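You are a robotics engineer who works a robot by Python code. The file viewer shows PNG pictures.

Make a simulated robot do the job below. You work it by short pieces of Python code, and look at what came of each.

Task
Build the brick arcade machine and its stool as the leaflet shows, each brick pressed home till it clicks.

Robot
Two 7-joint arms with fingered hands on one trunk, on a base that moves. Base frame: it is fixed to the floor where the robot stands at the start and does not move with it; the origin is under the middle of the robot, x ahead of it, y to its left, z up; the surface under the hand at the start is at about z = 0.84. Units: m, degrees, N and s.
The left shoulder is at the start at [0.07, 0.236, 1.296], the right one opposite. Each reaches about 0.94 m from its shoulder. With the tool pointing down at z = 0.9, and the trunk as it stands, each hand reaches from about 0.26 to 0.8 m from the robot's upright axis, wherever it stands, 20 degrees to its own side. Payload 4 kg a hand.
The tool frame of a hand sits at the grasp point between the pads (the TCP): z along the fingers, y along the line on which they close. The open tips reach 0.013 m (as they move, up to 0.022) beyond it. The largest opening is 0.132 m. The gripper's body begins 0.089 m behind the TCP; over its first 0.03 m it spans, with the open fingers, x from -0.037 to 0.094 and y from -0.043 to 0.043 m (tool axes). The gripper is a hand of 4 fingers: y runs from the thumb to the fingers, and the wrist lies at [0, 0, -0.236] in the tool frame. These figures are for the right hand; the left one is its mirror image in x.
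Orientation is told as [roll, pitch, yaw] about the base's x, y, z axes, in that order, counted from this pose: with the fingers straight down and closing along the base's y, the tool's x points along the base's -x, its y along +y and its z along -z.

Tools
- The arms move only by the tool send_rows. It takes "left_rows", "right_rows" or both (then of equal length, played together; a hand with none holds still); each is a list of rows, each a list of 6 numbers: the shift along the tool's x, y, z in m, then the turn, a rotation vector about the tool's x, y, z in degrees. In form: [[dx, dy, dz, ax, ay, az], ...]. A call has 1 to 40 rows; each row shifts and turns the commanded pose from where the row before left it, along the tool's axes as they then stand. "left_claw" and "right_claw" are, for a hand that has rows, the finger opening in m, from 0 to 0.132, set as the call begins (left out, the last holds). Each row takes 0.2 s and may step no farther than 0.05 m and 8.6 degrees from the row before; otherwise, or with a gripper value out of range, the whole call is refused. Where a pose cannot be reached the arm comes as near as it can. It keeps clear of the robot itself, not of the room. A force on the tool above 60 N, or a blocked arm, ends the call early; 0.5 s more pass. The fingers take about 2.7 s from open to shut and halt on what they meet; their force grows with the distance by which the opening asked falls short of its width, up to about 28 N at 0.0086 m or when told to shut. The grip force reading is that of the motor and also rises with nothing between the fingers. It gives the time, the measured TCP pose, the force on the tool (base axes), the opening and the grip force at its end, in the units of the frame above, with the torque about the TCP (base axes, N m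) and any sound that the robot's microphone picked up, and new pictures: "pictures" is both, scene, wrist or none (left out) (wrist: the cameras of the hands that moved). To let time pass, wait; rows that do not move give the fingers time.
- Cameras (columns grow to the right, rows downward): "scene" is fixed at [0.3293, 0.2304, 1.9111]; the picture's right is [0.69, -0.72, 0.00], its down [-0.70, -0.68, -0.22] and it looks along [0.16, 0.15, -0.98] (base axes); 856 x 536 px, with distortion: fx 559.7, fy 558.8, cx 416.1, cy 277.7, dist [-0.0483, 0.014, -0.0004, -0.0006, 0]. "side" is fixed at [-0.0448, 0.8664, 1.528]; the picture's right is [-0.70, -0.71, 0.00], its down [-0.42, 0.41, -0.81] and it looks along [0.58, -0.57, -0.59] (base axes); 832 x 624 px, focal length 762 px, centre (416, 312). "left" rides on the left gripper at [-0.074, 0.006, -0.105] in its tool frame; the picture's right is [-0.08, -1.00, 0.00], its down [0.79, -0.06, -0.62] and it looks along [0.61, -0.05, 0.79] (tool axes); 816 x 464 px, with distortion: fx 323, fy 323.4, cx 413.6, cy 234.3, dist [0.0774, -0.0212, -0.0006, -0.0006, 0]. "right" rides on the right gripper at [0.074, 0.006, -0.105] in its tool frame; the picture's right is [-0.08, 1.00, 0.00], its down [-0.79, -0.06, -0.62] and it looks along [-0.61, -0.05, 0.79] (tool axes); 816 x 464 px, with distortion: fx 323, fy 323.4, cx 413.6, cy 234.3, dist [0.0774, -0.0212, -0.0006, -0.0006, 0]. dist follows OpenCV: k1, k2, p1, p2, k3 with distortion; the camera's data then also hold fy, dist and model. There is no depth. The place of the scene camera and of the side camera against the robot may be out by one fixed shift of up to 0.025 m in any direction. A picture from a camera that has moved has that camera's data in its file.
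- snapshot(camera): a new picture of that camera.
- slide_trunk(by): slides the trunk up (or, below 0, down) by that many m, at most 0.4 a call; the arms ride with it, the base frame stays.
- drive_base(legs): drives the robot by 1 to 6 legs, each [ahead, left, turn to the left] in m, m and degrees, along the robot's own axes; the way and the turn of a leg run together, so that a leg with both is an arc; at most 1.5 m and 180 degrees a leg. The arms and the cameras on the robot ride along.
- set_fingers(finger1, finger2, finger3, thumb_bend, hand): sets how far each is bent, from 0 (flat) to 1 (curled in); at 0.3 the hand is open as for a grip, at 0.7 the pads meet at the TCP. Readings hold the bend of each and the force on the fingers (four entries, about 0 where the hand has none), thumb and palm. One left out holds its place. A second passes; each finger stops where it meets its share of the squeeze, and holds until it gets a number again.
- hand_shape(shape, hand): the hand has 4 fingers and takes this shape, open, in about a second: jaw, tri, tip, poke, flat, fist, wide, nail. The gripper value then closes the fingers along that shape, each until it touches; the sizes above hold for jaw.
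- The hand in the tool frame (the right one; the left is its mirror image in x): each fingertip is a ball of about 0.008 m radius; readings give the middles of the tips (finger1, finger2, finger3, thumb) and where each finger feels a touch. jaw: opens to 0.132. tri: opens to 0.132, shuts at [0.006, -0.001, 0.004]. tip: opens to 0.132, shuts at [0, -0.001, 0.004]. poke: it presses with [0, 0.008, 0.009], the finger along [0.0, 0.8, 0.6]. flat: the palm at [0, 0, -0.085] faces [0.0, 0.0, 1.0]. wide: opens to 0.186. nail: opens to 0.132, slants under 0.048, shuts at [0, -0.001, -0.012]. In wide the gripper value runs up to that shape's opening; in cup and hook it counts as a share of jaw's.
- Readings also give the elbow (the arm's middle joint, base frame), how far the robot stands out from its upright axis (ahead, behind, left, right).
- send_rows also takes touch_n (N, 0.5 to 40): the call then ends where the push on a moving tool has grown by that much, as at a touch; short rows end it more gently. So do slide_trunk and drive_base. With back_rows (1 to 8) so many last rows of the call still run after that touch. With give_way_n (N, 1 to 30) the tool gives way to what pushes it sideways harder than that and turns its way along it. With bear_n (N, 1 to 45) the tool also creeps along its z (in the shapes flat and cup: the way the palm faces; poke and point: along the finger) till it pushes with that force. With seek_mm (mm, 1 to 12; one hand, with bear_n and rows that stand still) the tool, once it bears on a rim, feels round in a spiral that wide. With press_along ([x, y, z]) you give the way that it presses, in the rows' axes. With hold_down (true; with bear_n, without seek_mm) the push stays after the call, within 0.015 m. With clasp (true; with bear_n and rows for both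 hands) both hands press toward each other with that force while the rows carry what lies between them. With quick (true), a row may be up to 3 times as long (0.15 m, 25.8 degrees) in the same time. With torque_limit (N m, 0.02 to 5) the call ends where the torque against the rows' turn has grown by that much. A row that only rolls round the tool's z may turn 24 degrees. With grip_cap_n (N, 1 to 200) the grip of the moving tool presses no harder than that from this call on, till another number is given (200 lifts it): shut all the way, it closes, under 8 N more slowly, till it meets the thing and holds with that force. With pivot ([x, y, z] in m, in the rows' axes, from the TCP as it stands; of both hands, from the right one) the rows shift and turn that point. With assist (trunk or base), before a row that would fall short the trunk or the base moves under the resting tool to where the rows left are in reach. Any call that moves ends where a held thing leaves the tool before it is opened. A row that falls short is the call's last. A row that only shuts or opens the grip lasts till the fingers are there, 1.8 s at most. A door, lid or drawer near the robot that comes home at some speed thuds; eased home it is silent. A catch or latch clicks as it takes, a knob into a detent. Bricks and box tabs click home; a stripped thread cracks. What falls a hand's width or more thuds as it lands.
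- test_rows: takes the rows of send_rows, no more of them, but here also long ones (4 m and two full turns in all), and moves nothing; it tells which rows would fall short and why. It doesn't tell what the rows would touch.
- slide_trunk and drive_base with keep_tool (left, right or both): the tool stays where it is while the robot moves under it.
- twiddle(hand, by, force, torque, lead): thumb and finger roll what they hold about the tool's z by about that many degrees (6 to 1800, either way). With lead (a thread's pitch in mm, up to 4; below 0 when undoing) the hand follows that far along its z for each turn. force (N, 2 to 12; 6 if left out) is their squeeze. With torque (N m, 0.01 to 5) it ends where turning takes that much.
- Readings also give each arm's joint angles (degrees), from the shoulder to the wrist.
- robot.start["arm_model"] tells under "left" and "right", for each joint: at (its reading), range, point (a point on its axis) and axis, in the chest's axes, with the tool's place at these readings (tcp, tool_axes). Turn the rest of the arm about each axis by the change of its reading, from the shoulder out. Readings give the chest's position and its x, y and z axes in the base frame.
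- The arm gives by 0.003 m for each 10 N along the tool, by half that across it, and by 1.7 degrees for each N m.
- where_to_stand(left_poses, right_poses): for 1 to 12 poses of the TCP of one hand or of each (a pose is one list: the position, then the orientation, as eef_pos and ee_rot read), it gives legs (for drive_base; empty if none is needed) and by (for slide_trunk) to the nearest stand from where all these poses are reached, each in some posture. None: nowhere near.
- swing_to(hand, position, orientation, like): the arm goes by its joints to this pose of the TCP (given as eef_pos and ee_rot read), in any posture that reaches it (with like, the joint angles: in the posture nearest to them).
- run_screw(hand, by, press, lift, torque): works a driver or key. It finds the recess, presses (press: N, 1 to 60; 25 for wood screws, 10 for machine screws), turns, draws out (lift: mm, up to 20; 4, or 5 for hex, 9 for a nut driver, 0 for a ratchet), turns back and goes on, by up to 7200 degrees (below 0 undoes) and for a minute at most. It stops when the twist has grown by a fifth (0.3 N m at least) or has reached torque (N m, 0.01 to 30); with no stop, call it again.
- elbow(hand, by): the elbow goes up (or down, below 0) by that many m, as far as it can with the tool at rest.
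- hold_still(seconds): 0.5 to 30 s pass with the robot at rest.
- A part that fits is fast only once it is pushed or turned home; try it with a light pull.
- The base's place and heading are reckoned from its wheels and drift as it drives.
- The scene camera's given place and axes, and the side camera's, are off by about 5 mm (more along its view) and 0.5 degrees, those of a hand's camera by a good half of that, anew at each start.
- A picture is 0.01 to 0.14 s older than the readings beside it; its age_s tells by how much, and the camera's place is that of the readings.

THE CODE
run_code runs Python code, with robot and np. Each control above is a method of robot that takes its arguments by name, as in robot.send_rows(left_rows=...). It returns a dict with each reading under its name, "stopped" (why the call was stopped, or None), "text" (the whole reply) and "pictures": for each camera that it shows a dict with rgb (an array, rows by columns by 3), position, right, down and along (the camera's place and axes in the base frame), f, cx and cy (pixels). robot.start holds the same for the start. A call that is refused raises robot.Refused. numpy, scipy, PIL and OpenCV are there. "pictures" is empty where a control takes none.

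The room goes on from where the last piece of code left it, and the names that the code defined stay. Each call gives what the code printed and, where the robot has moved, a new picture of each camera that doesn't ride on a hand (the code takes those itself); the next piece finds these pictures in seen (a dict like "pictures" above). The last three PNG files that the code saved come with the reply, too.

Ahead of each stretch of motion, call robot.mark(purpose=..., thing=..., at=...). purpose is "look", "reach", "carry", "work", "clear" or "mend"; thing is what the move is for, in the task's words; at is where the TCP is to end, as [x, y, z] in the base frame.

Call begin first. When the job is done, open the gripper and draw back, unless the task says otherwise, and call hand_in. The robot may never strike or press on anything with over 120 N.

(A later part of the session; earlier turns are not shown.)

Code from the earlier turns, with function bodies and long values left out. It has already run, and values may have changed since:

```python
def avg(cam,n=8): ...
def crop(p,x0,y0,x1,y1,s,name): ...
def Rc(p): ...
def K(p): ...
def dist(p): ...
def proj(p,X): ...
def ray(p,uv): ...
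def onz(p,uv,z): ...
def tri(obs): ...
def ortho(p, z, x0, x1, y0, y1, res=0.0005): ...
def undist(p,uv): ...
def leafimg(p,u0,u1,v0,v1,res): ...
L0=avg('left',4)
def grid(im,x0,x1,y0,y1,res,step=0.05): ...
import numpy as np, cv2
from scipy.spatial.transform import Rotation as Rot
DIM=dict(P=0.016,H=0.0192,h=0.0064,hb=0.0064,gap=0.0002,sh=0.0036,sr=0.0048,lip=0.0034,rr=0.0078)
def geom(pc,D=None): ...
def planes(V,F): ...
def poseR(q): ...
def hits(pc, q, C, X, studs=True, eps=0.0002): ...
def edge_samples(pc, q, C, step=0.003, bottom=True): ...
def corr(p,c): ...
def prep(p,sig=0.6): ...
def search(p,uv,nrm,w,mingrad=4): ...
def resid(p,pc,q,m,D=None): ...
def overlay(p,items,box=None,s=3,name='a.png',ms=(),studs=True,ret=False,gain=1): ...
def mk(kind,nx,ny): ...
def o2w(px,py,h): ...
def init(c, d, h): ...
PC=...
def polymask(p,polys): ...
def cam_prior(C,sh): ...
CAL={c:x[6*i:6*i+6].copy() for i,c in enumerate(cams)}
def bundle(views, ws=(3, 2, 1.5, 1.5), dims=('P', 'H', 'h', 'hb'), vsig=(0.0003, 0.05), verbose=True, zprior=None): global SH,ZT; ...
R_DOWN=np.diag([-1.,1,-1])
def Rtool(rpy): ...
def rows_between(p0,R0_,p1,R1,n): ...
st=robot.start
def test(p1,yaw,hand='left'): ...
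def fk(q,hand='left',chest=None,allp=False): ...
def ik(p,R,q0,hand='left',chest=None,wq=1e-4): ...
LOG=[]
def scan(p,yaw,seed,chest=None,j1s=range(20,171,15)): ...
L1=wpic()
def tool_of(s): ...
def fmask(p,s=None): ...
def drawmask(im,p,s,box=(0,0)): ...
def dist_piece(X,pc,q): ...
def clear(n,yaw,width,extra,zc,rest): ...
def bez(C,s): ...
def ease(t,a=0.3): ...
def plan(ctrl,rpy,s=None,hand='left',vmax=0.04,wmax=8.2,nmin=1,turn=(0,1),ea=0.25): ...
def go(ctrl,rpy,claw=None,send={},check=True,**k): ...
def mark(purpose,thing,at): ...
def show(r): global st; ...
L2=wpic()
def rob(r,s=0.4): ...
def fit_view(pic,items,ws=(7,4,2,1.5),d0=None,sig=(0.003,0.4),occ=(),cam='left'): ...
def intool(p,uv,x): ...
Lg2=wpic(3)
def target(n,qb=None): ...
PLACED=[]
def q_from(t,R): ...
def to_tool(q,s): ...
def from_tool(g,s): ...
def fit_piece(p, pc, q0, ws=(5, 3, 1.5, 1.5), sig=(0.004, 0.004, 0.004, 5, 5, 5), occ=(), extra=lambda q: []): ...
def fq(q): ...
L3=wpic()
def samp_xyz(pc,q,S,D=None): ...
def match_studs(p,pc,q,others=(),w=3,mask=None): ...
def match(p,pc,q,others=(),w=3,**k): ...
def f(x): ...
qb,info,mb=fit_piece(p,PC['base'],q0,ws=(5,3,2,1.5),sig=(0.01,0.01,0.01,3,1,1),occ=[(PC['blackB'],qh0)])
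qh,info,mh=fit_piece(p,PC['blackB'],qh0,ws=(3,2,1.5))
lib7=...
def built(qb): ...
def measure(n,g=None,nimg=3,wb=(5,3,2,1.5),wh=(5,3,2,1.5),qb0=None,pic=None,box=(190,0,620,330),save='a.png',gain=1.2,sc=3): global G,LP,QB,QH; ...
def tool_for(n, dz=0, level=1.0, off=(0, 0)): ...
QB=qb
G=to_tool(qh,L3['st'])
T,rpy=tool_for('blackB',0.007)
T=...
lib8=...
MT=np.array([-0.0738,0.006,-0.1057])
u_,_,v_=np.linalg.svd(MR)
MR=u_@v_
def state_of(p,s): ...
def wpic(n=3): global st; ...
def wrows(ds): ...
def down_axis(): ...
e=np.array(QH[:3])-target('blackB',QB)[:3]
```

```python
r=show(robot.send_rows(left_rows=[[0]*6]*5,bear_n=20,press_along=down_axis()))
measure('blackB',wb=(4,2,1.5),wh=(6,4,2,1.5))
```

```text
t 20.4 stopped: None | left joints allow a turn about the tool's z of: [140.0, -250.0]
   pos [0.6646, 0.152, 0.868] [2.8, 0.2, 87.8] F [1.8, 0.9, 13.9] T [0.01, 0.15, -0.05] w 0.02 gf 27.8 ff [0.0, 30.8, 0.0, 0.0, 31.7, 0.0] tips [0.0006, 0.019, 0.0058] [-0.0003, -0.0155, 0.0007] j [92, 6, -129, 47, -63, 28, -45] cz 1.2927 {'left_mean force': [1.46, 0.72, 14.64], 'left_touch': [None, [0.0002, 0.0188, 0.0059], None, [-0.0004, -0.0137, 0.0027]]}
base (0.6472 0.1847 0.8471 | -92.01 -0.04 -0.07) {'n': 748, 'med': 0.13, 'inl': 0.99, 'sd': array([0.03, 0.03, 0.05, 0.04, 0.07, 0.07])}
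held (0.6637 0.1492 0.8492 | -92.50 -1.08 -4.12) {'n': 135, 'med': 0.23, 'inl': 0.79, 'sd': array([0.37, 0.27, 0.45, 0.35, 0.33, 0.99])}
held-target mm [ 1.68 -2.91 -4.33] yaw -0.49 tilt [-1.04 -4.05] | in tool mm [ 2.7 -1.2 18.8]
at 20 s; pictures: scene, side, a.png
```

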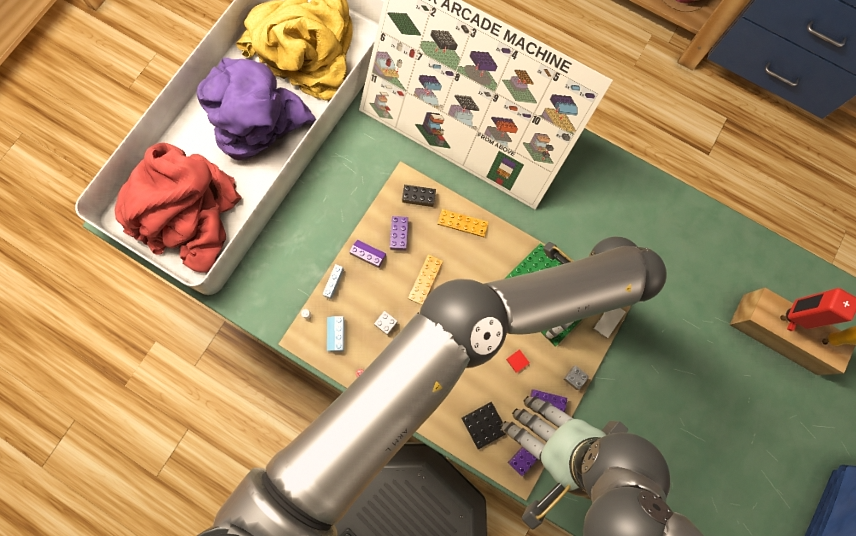

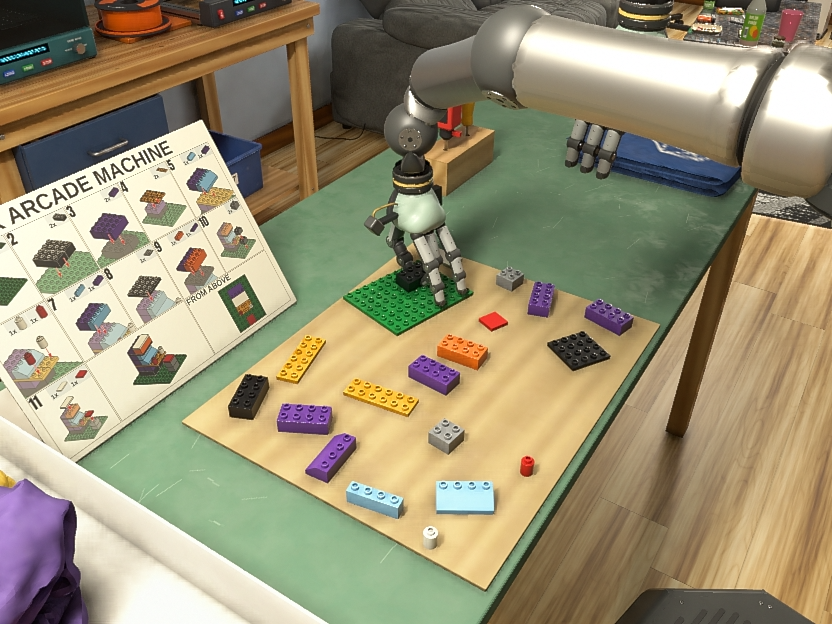

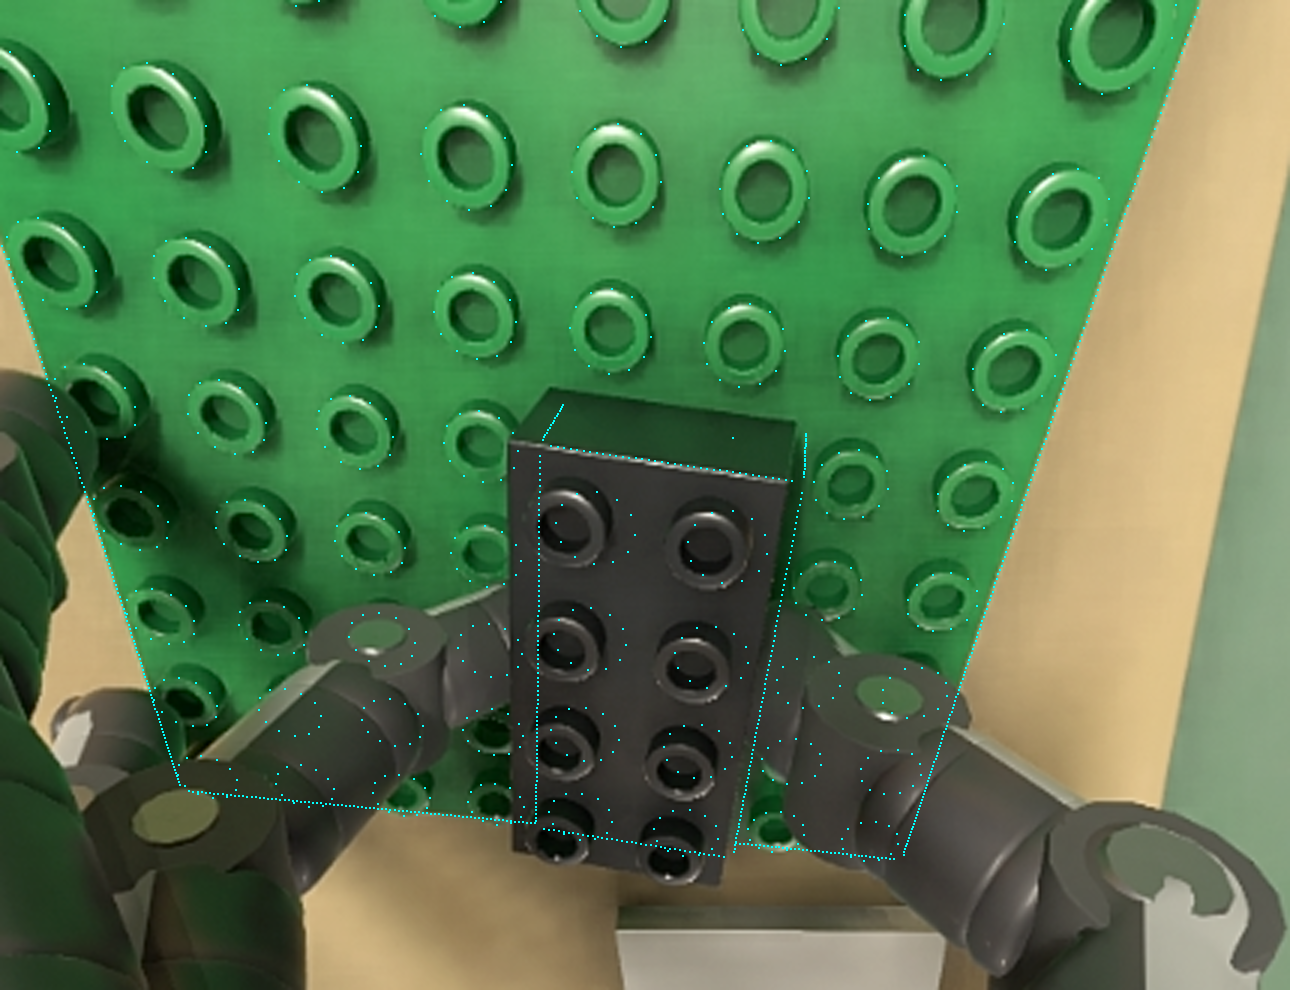

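```python
lib9=r'''
def best_fit(p,pc,starts,ws=(6,4,2,1.5),sig=(0.004,0.004,0.004,5,8,8),occ=()):
    best=None
    for q0 in starts:
        try: q,i,m=fit_piece(p,pc,q0,ws=ws,sig=sig,occ=occ)
        except ValueError: continue
        sc=i['n']*i['inl']
        if best is None or sc>best[0]: best=(sc,q,i,m)
    return best[1:]
'''
exec(lib9)
p=corr(LP,CAL['left']); t=np.array(target('blackB',QB))
starts=[t+[dx,0,0.004,0,0,ty] for dx in (-0.002,0) for ty in (0,-5,-10)]
qh,ih,mh=best_fit(p,PC['blackB'],starts); print(fq(qh),ih,np.round((np.array(qh[:3])-t[:3])*1e3,2))
QH=qh; G=to_tool(qh,LP['st']); print(G[0])
overlay(p,[(PC['base'],QB),(PC['blackB'],qh)],(280,90,540,320),5,'a.png',gain=1.4)
D2=avg('side',4); crop(D2,370,230,480,320,10,'b.png')
print(st['left_fingertips'], st['text'])
```

```text
(0.6621 0.1522 0.8577 | -92.01 -2.81 -5.98) {'n': 259, 'med': 0.15, 'inl': 1.0, 'sd': array([0.15, 0.16, 0.2 , 0.13, 0.21, 0.43])} [0.06 0.12 4.14]
[-0.0003  0.0009  0.0104]
[[-0.0229, 0.0772, 0.0043], [0.0006, 0.019, 0.0058], [0.0227, 0.0781, 0.0035], [-0.0003, -0.0155, 0.0007]] time: 20.4
left_eef_pos: [0.6646, 0.152, 0.868]
left_ee_rot: [2.8, 0.2, 87.8]
left_ft_force: [1.8, 0.9, 13.9]
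left_mean force: [1.46, 0.72, 14.64]
left_torque: [0.01, 0.15, -0.05]
left_gripper_width: 0.02
left_grip_force: 27.8
left_shape: tip
left_bend: [0.27, 0.63, 0.27, 0.64]
left_finger forces: [0.0, 30.8, 0.0, 0.0, 31.7, 0.0]
left_fingertips: [[-0.0229, 0.0772, 0.0043], [0.0006, 0.019, 0.0058], [0.0227, 0.0781, 0.0035], [-0.0003, -0.0155, 0.0007]]
left_touch: [-, [0.0002, 0.0188, 0.0059], -, [-0.0004, -0.0137, 0.0027]]
left_joint angles: [91.7, 6.1, -128.8, 47.3, -62.6, 28.5, -45.3]
left_elbow: [0.4188, 0.2486, 1.2849]
right_eef_pos: [0.4083, 0.0405, 1.1301]
right_ee_rot: [-0.1, 0.1, 0.1]
right_ft_force: [0.5, -0.2, 0.2]
right_mean force: [0.13, -0.05, 0.05]
right_torque: [0.01, 0.01, 0.0]
right_gripper_width: 0.1319
right_grip_force: 0.0
right_shape: jaw
right_bend: [0.3, 0.3, 0.3, 0.3]
right_finger forces: [0.1, 0.0, 0.1, 0.0, 0.0, 0.0]
right_fingertips: [[0.0235, 0.0743, 0.0049], [0.0002, 0.0741, 0.0047], [-0.0231, 0.0737, 0.0056], [0.0002, -0.0751, 0.0041]]
right_joint angles: [131.1, 5.7, -106.5, 109.4, -64.3, 34.5, 105.6]
right_elbow: [0.3375, -0.2388, 1.5114]
left joints allow a turn about the tool's z of: [140.0, -250.0]
trunk travel left (down, up): [-0.775, 0.165]
robot x, y, heading: [0.0007, 0.0011, -0.2]
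stands out: [0.732, 0.288, 0.333, 0.311]
chest position: [0.0039, -0.0, 1.2927]
chest axes: [[1.0, 0.0, -0.0022], [0.0, 1.0, -0.0001], [0.0022, 0.0001, 1.0]]
at 20 s; pictures: a.png, b.png
```

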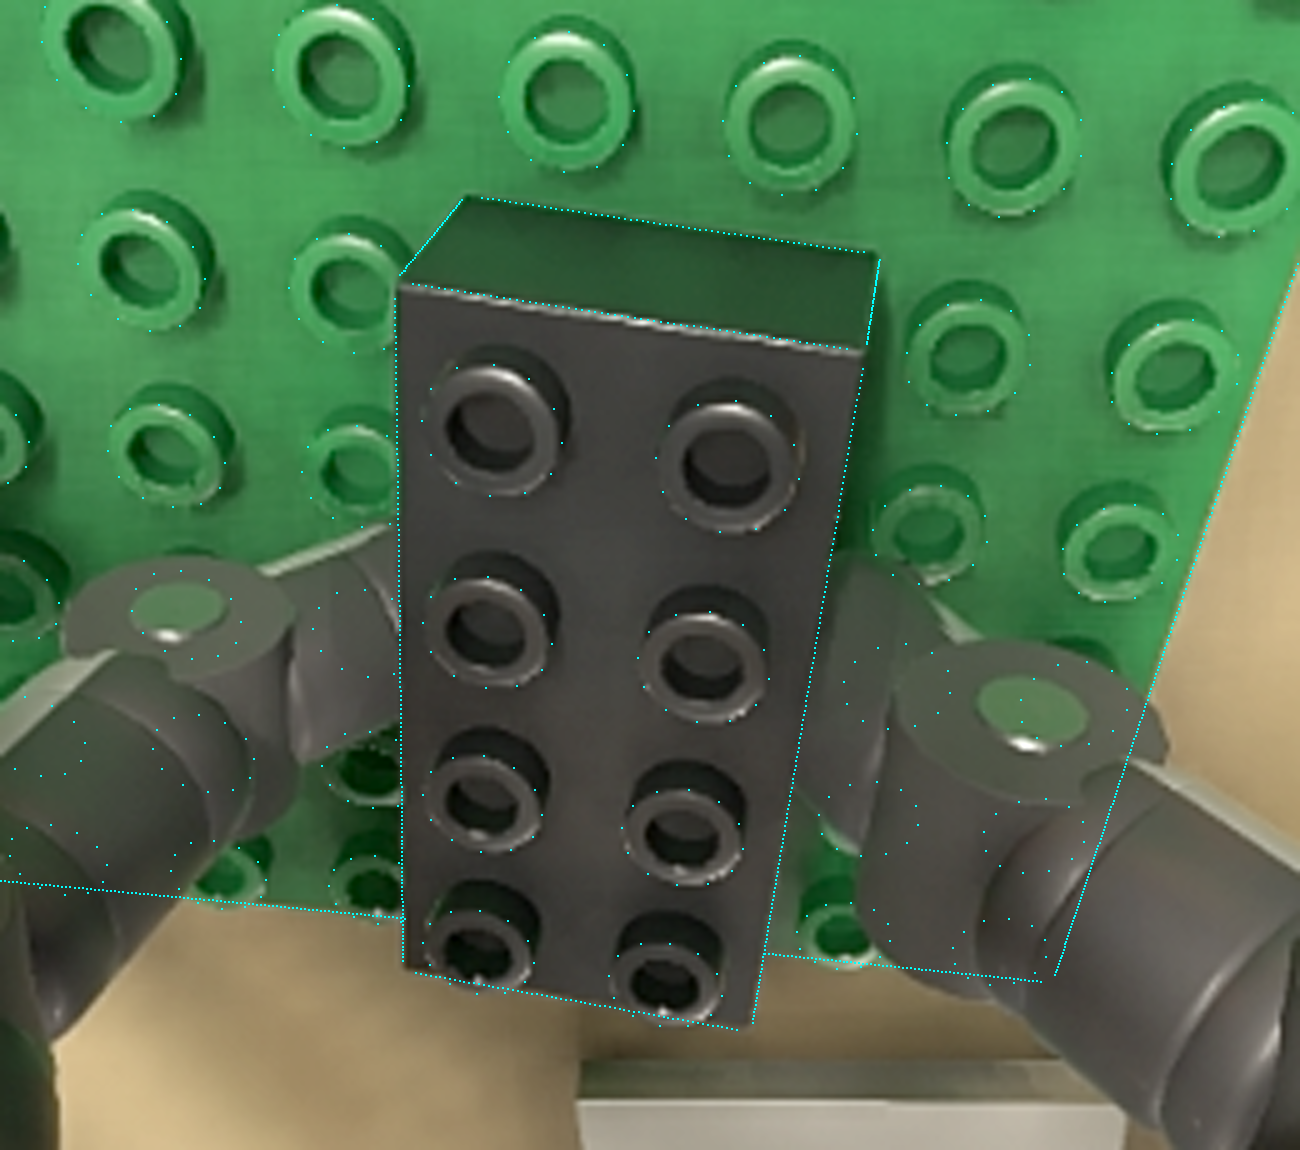

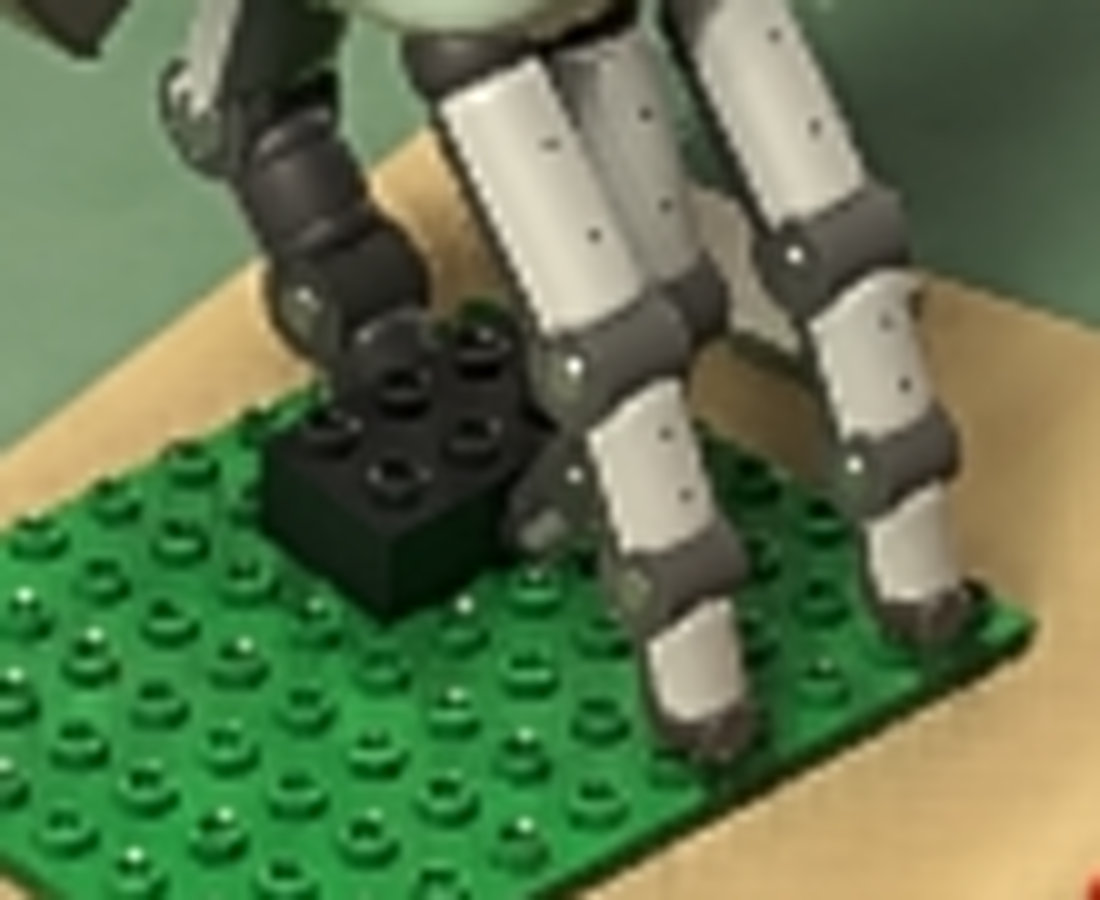

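```python
def show(r):
    global st
    if 'left_eef_pos' in r: st=r
    LOG.append(r['text'])
    skip=('right_','left_','trunk travel','robot x','stands out','chest','time','left joints allow')
    print('t',r.get('time'),'stopped:',r['stopped'],'|',' | '.join(l for l in r['text'].split('\n') if not l.startswith(skip)))
    g=lambda k:r.get('left_'+k); mm=lambda a:None if a is None else [round(x*1e3,1) for x in a]
    ft=g('fingertips'); tc=g('touch')
    print('   pos',g('eef_pos'),g('ee_rot'),'F',g('ft_force'),g('mean force') or '','T',g('torque'),'w',g('gripper_width'),'gf',g('grip_force'),'ff',g('finger forces')[:5],'idle',mm(ft[0]),'fin',mm(ft[1]),'th',mm(ft[3]),'touch',[mm(a) for a in tc] if tc else '','j',[round(a) for a in g('joint angles')])
    return r
r=show(robot.send_rows(left_rows=[[0]*6]*3,left_claw=0.0,grip_cap_n=8))
L=wpic(2); prep(L); p=corr(L,CAL['left'])
qb,ib,mb=fit_piece(p,PC['base'],QB[:4],ws=(4,2,1.5),sig=(0.01,0.01,0.005,3,0.15,0.15),occ=[(PC['blackB'],QH)])
t=np.array(target('blackB',qb)); starts=[t+[dx,0,0.004,0,0,ty] for dx in (-0.002,0) for ty in (0,-5)]
qh,ih,mh=best_fit(p,PC['blackB'],starts); print(fq(qb),fq(qh),ih,np.round((np.array(qh[:3])-t[:3])*1e3,2),to_tool(qh,st)[0])
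overlay(p,[(PC['base'],qb),(PC['blackB'],qh)],(280,90,540,320),4,'a.png',gain=1.4)
```

```text
t 21.5 stopped: None | 
   pos [0.6654, 0.1525, 0.8679] [2.6, 0.3, 87.9] F [2.5, 2.4, 30.4] [2.34, 1.12, 20.47] T [0.08, -0.29, -0.04] w 0.0229 gf 9.2 ff [0.0, 0.0, 0.0, 0.0, 0.0] idle [-22.9, 77.2, 4.3] fin [-0.3, 19.8, 4.8] th [-0.1, -17.4, 1.3] touch  j [92, 6, -129, 48, -62, 28, -45]
(0.6486 0.1847 0.8469 | -92.06 -0.11 -0.06) (0.6634 0.1524 0.8582 | -91.99 -0.34 -5.60) {'n': 271, 'med': 0.16, 'inl': 0.96, 'sd': array([0.14, 0.17, 0.21, 0.13, 0.21, 0.41])} [-0.03  0.19  4.87] [-0.0004  0.001   0.0104]
at 21 s; pictures: scene, side, a.png
```

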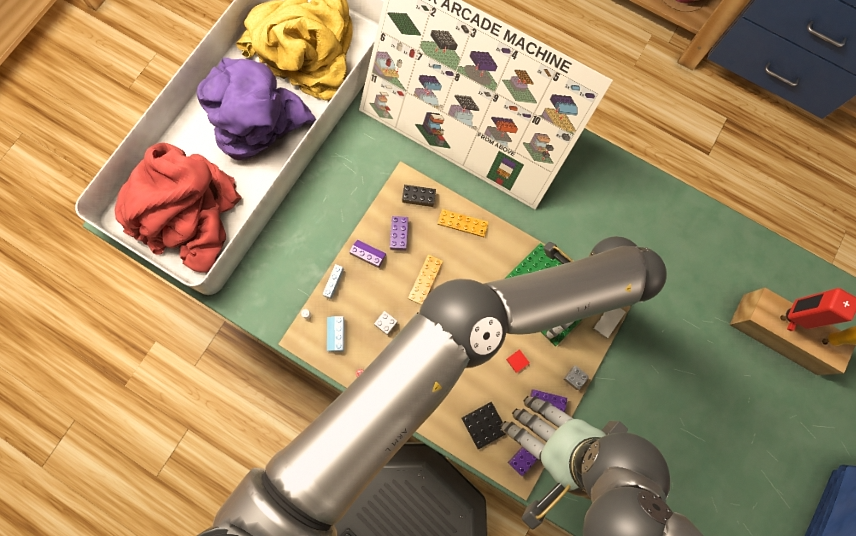

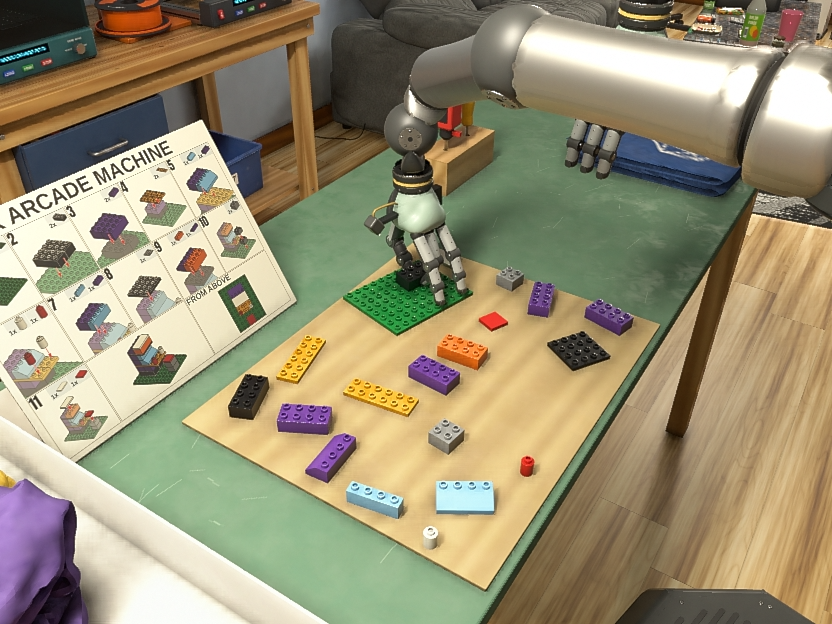

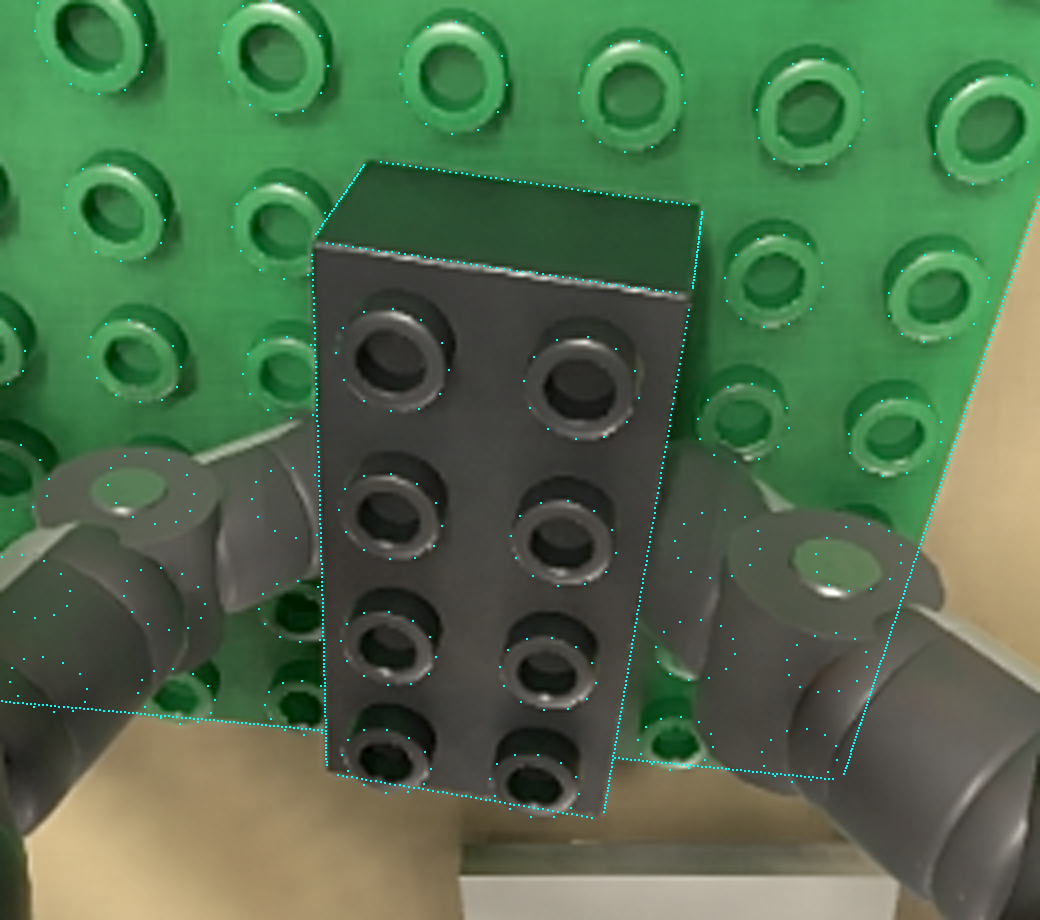

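```python
def look_at(n,starts=None,save='a.png',box=(280,60,540,320),sc=4,nimg=2,occ=()):
    # a piece that stands free on the work
    global QB,QH,LP
    LP=L=wpic(nimg); prep(L); p=corr(L,CAL['left'])
    qb,ib,mb=fit_piece(p,PC['base'],QB[:4],ws=(5,3,2,1.5),sig=(0.01,0.01,0.005,3,0.15,0.15),occ=[(PC[n],target(n,QB))],extra=lambda q:[(PC[k],target(k,q)) for k in PLACED if k!=n])
    t=np.array(target(n,qb)); starts=[t+s for s in (starts or [[0,0,0.0035,0,0,0],[0,0,0,0,0,0]])]
    oth=[(PC[k],target(k,qb)) for k in PLACED if k!=n]
    qh,ih,mh=best_fit(p,PC[n],starts,ws=(4,2,1.5),occ=oth,sig=(0.004,0.004,0.004,5 if PC[n]['kind']!='round' else 0.01,8,8)); QB,QH=qb,qh
    print('base',fq(qb),ib['n'],ib['med'],'| piece-target mm',np.round((np.array(qh[:3])-t[:3])*1e3,2),'ang',np.round(np.array(qh[3:])-t[3:],2),ih,'in tool',np.round(to_tool(qh,st)[0]*1e3,1))
    if save: overlay(p,[(PC['base'],qb)]+oth+[(PC[n],qh)],box,sc,save,gain=1.4)
mark('clear','black 2x4 brick',np.array(st['left_eef_pos'])+[0,0,0.004])
r=show(robot.send_rows(left_rows=wrows([[0,0,0.0035]]*2)))
look_at('blackB',starts=[[0,0,0.004,0,0,-5],[0,0,0.004,0,0,0]],save='b.png')
r=show(robot.send_rows(left_rows=wrows([[0,0,0],[0,0,0.001],[0,0,0.001],[0,0,0.001]]),left_claw=0.044))
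look_at('blackB',starts=[[0,0,0.004,0,0,-5],[0,0,0.004,0,0,0]])
```

```text
t 22.3 stopped: None | 
   pos [0.6613, 0.1508, 0.8689] [3.4, 0.4, 87.6] F [-1.0, 0.6, 8.5]  T [0.0, 0.04, 0.0] w 0.0204 gf 7.3 ff [0.0, 8.9, 0.0, 0.1, 8.3] idle [-22.9, 77.2, 4.3] fin [0.0, 18.6, 4.8] th [0.5, -19.1, 2.5] touch [None, [0.0, 17.0, 5.0], None, [0.5, -14.7, 4.5]] j [91, 6, -127, 47, -65, 28, -47]
base (0.6492 0.1847 0.8471 | -91.86 -0.07 -0.02) 745 0.11 | piece-target mm [-3.22  0.12  4.39] ang [-0.57 -0.26 -0.32] {'n': 272, 'med': 0.17, 'inl': 0.98, 'sd': array([0.15, 0.17, 0.21, 0.14, 0.22, 0.43])} in tool [-0.2 -0.1 11.9]
t 24.2 stopped: None | 
   pos [0.6618, 0.1513, 0.8686] [3.2, 0.3, 87.8] F [-0.3, 0.4, 2.7]  T [-0.03, -0.04, 0.03] w 0.0444 gf 0.0 ff [0.1, 0.0, 0.0, 0.0, 0.9] idle [-22.4, 102.5, -12.5] fin [-0.5, 30.6, 4.5] th [0.7, -31.0, 2.4] touch [None, None, None, [1.0, -35.8, 10.3]] j [92, 7, -126, 47, -65, 27, -47]
base (0.6495 0.1847 0.8475 | -91.55 0.05 0.00) 203 0.43 | piece-target mm [1.44 1.02 4.44] ang [2.12 0.31 0.04] {'n': 312, 'med': 0.17, 'inl': 0.94, 'sd': array([0.11, 0.16, 0.17, 0.1 , 0.23, 0.37])} in tool [-1.  -6.  11.5]
at 24 s; pictures: scene, side, b.png, a.png
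```

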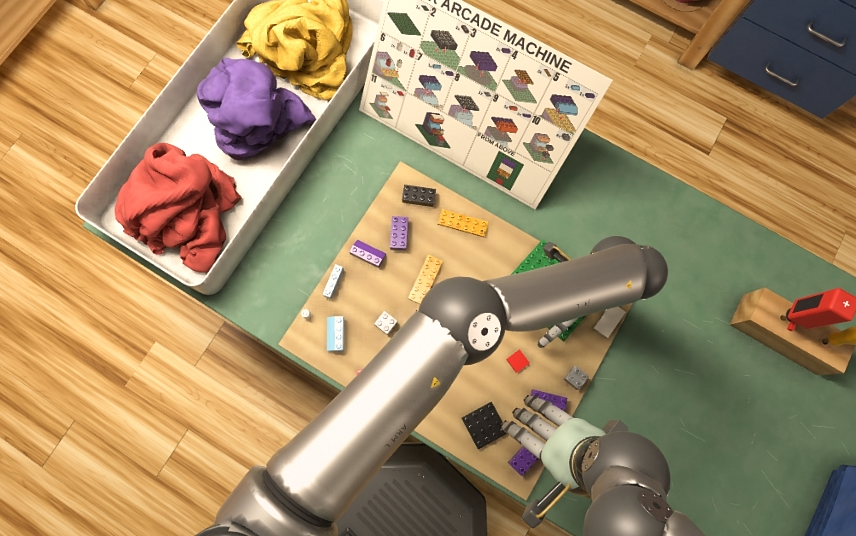

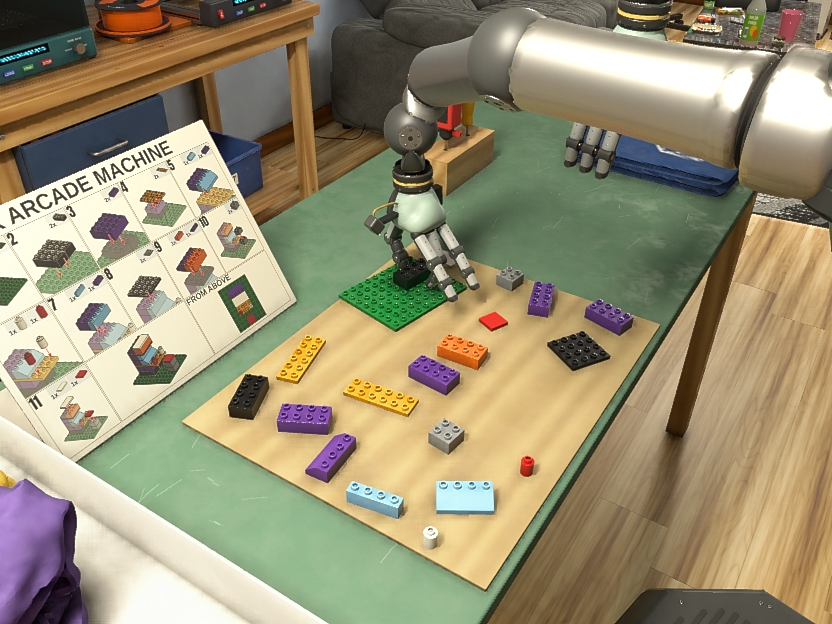

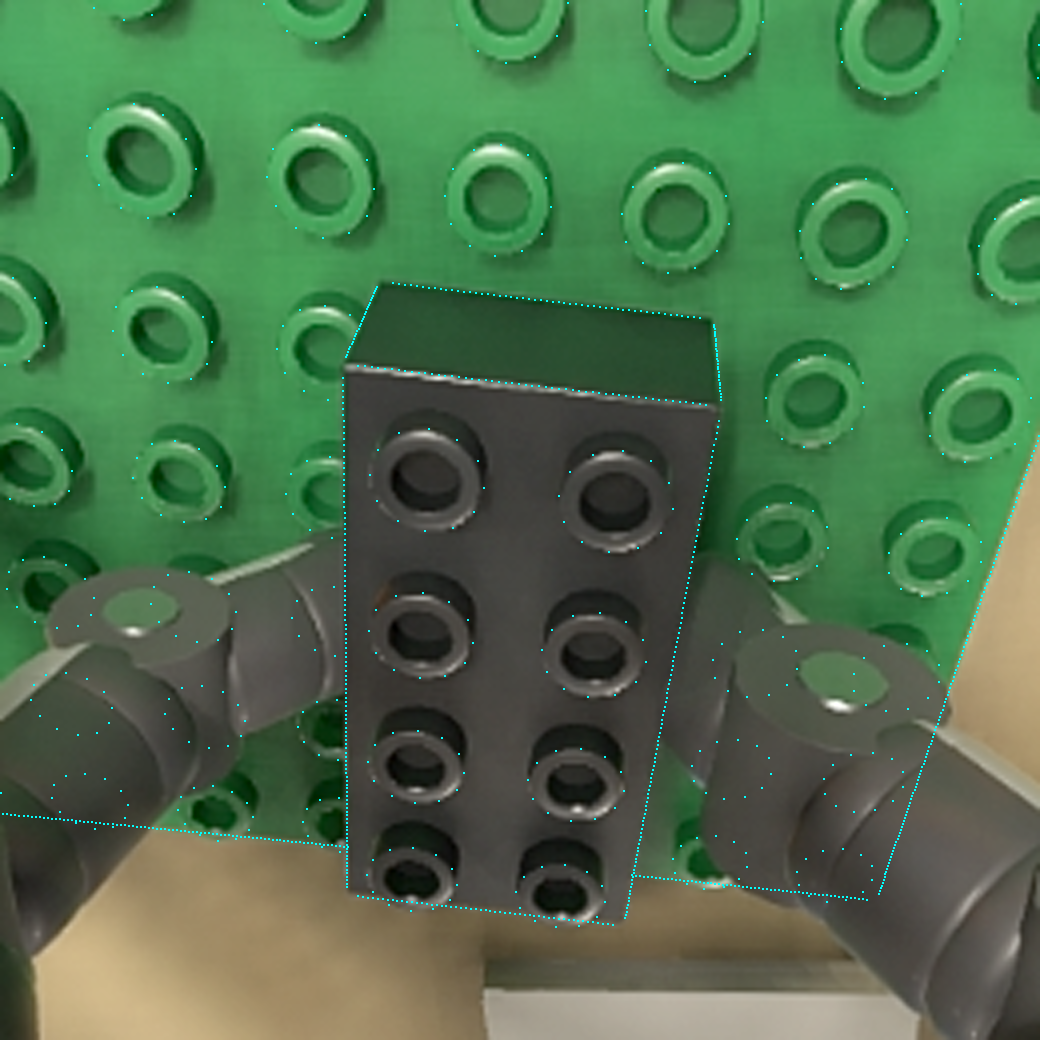

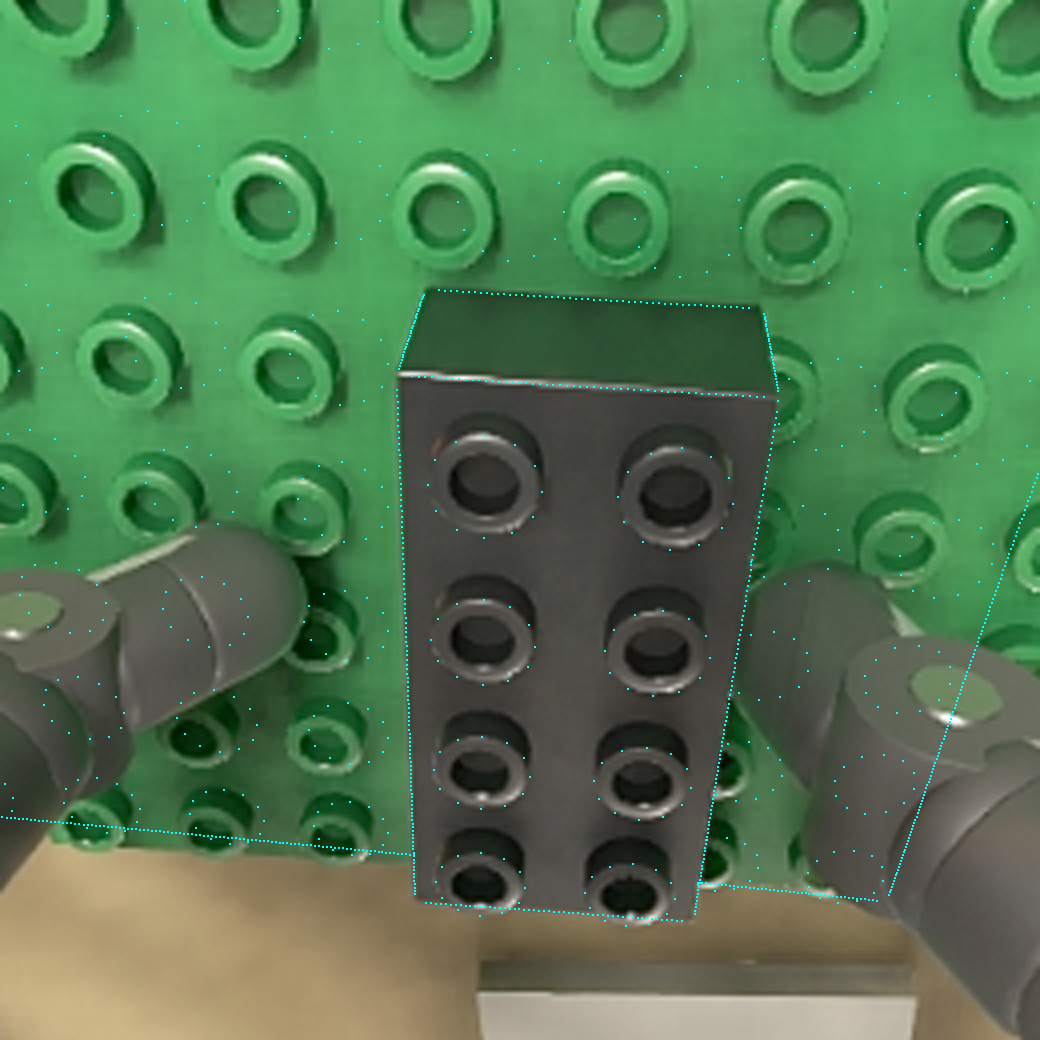

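```python
p=corr(LP,CAL['left'])
starts=[[0.6492+dx,0.1847+dy,0.8472,-91.9+a] for dx in (0.006,0.009,0.012) for dy in (0,) for a in (2,4)]
qb,ib,mb=best_fit(p,PC['base'],starts,ws=(6,4,2,1.5),sig=(0.01,0.01,0.005,3,0.15,0.15),occ=[(PC['blackB'],QH)]); print(fq(qb),ib)
QB=qb; t=target('blackB',QB); print(fq(QH),np.round((np.array(QH[:3])-t[:3])*1e3,2),QH[3]-t[3])
overlay(p,[(PC['base'],qb),(PC['blackB'],QH)],(150,0,650,330),3,'a.png',gain=1.3)
print(st['left_fingertips'])
crop((255*(LP['rgb']/255.)**0.55).astype(np.uint8),260,160,560,300,5,'b.png')
```

```text
(0.6598 0.1832 0.8475 | -88.76 -0.06 -0.00) {'n': 812, 'med': 0.11, 'inl': 0.99, 'sd': array([0.03, 0.03, 0.05, 0.04, 0.07, 0.07])}
(0.6661 0.1533 0.8583 | -89.43 0.35 0.04) [-10.37   1.74   4.36] -0.6746841622316708
[[-0.0224, 0.1025, -0.0125], [-0.0005, 0.0306, 0.0045], [0.0226, 0.102, -0.012], [0.0007, -0.031, 0.0024]]
at 24 s; pictures: a.png, b.png
```

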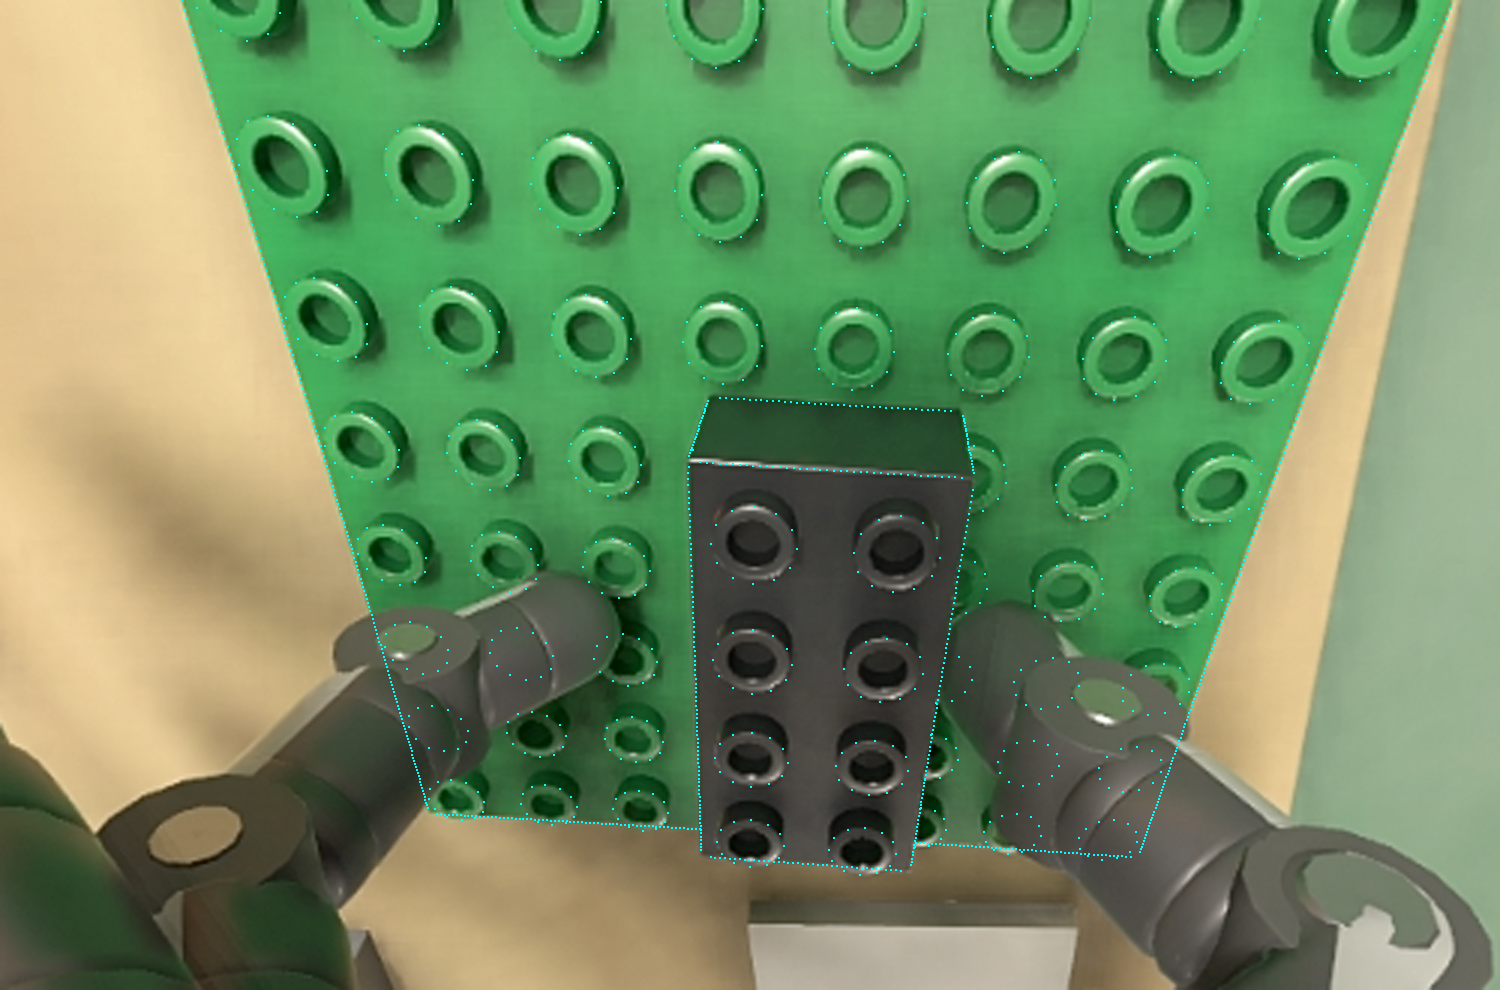

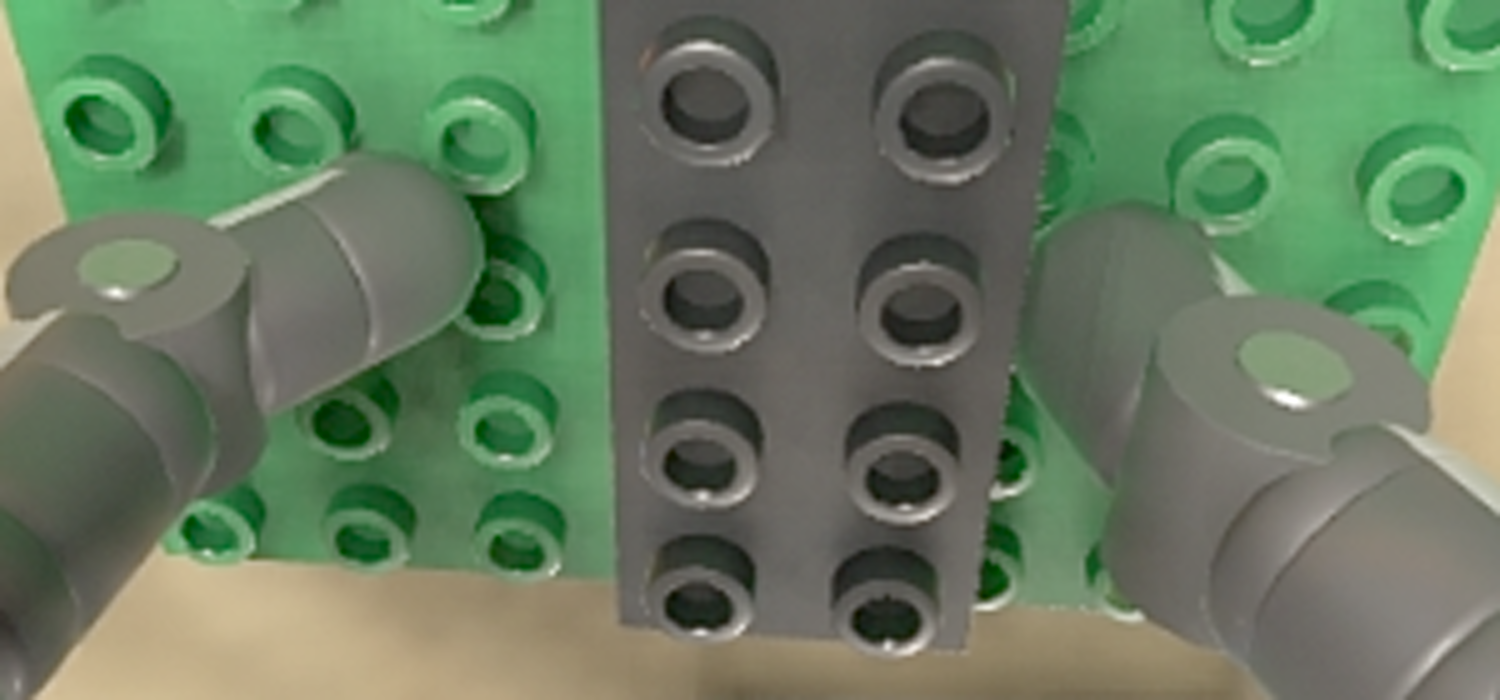

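```python
def tool_at(q,yaw,g=(0,-0.0013,0.0175),roll=3.3):
    R=Rtool([roll,0,yaw]); return np.array(q[:3])-R@np.array(g),[roll,0,yaw]
T,rpy=tool_at(QH,QH[3]+180)
mark('mend','black 2x4 brick',T)
p0=np.array(st['left_eef_pos'])
r=go([p0+[0,0,0.006],T],rpy,vmax=0.004,nmin=4)
for cap in (3,8,16):
    r=show(robot.send_rows(left_rows=[[0]*6]*(5 if cap==3 else 3),left_claw=0.0,grip_cap_n=cap))
    if cap==3:
        L=wpic(2); crop((255*(L['rgb']/255.)**0.55).astype(np.uint8),260,110,560,320,4,'b.png')
G=to_tool(QH,st)
measure('blackB',wb=(4,2,1.5),wh=(6,4,2,1.5))
```

```text
t 25.5 stopped: None | 
   pos [0.6682, 0.1524, 0.874] [3.5, -0.2, 90.5] F [0.4, 0.9, -0.7]  T [-0.04, -0.01, -0.02] w 0.0441 gf 0.0 ff [0.0, 0.1, 0.0, 0.0, 0.0] idle [-22.4, 102.5, -12.5] fin [-0.5, 30.6, 4.5] th [-0.2, -32.1, 4.1] touch  j [91, 5, -127, 44, -66, 29, -46]
   rows 4 err mm [ 2.4 -0.9 -1.8]
t 27.8 stopped: None | 
   pos [0.6677, 0.1518, 0.8764] [3.5, -0.2, 90.5] F [0.3, -0.5, 4.3] [0.69, -0.16, 3.54] T [0.01, 0.0, 0.0] w 0.0197 gf 2.9 ff [0.1, 0.1, 0.0, 0.1, 0.0] idle [-23.2, 91.1, -2.3] fin [-0.1, 21.0, 6.3] th [0.5, -18.5, 3.5] touch  j [92, 5, -127, 44, -66, 29, -46]
t 28.7 stopped: None | 
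   pos [0.6681, 0.1522, 0.8759] [3.5, -0.2, 90.5] F [0.8, -0.5, 6.0] [0.67, 0.08, 4.21] T [-0.01, -0.03, -0.05] w 0.0198 gf 7.9 ff [0.0, 0.0, 0.1, 0.0, 0.0] idle [-21.8, 79.6, 2.6] fin [0.1, 21.0, 5.0] th [-0.3, -18.4, 4.6] touch  j [91, 5, -127, 44, -66, 29, -46]
t 29.4 stopped: None | 
   pos [0.6682, 0.1524, 0.8755] [3.5, -0.2, 90.5] F [0.1, 0.0, 1.1] [0.78, 0.22, 2.66] T [-0.02, 0.06, -0.02] w 0.0195 gf 15.9 ff [0.0, 14.3, 0.1, 0.0, 14.1] idle [-23.1, 78.1, 3.4] fin [-0.1, 19.3, 4.9] th [0.2, -17.8, 2.2] touch [None, [0.6, 17.9, 5.5], None, [0.6, -14.0, 3.9]] j [91, 5, -127, 44, -66, 29, -46]
base (0.6619 0.1832 0.8464 | -88.61 0.03 0.05) {'n': 498, 'med': 0.12, 'inl': 0.92, 'sd': array([0.06, 0.07, 0.17, 0.06, 0.1 , 0.11])}
held (0.6668 0.1535 0.8571 | -89.47 -0.15 -0.30) {'n': 270, 'med': 0.14, 'inl': 0.98, 'sd': array([0.15, 0.17, 0.21, 0.14, 0.23, 0.44])}
held-target mm [-11.91   1.84   4.26] yaw -0.85 tilt [-0.18 -0.35] | in tool mm [-0.7  0.5 17.4]
at 29 s; pictures: scene, side, b.png, a.png
```

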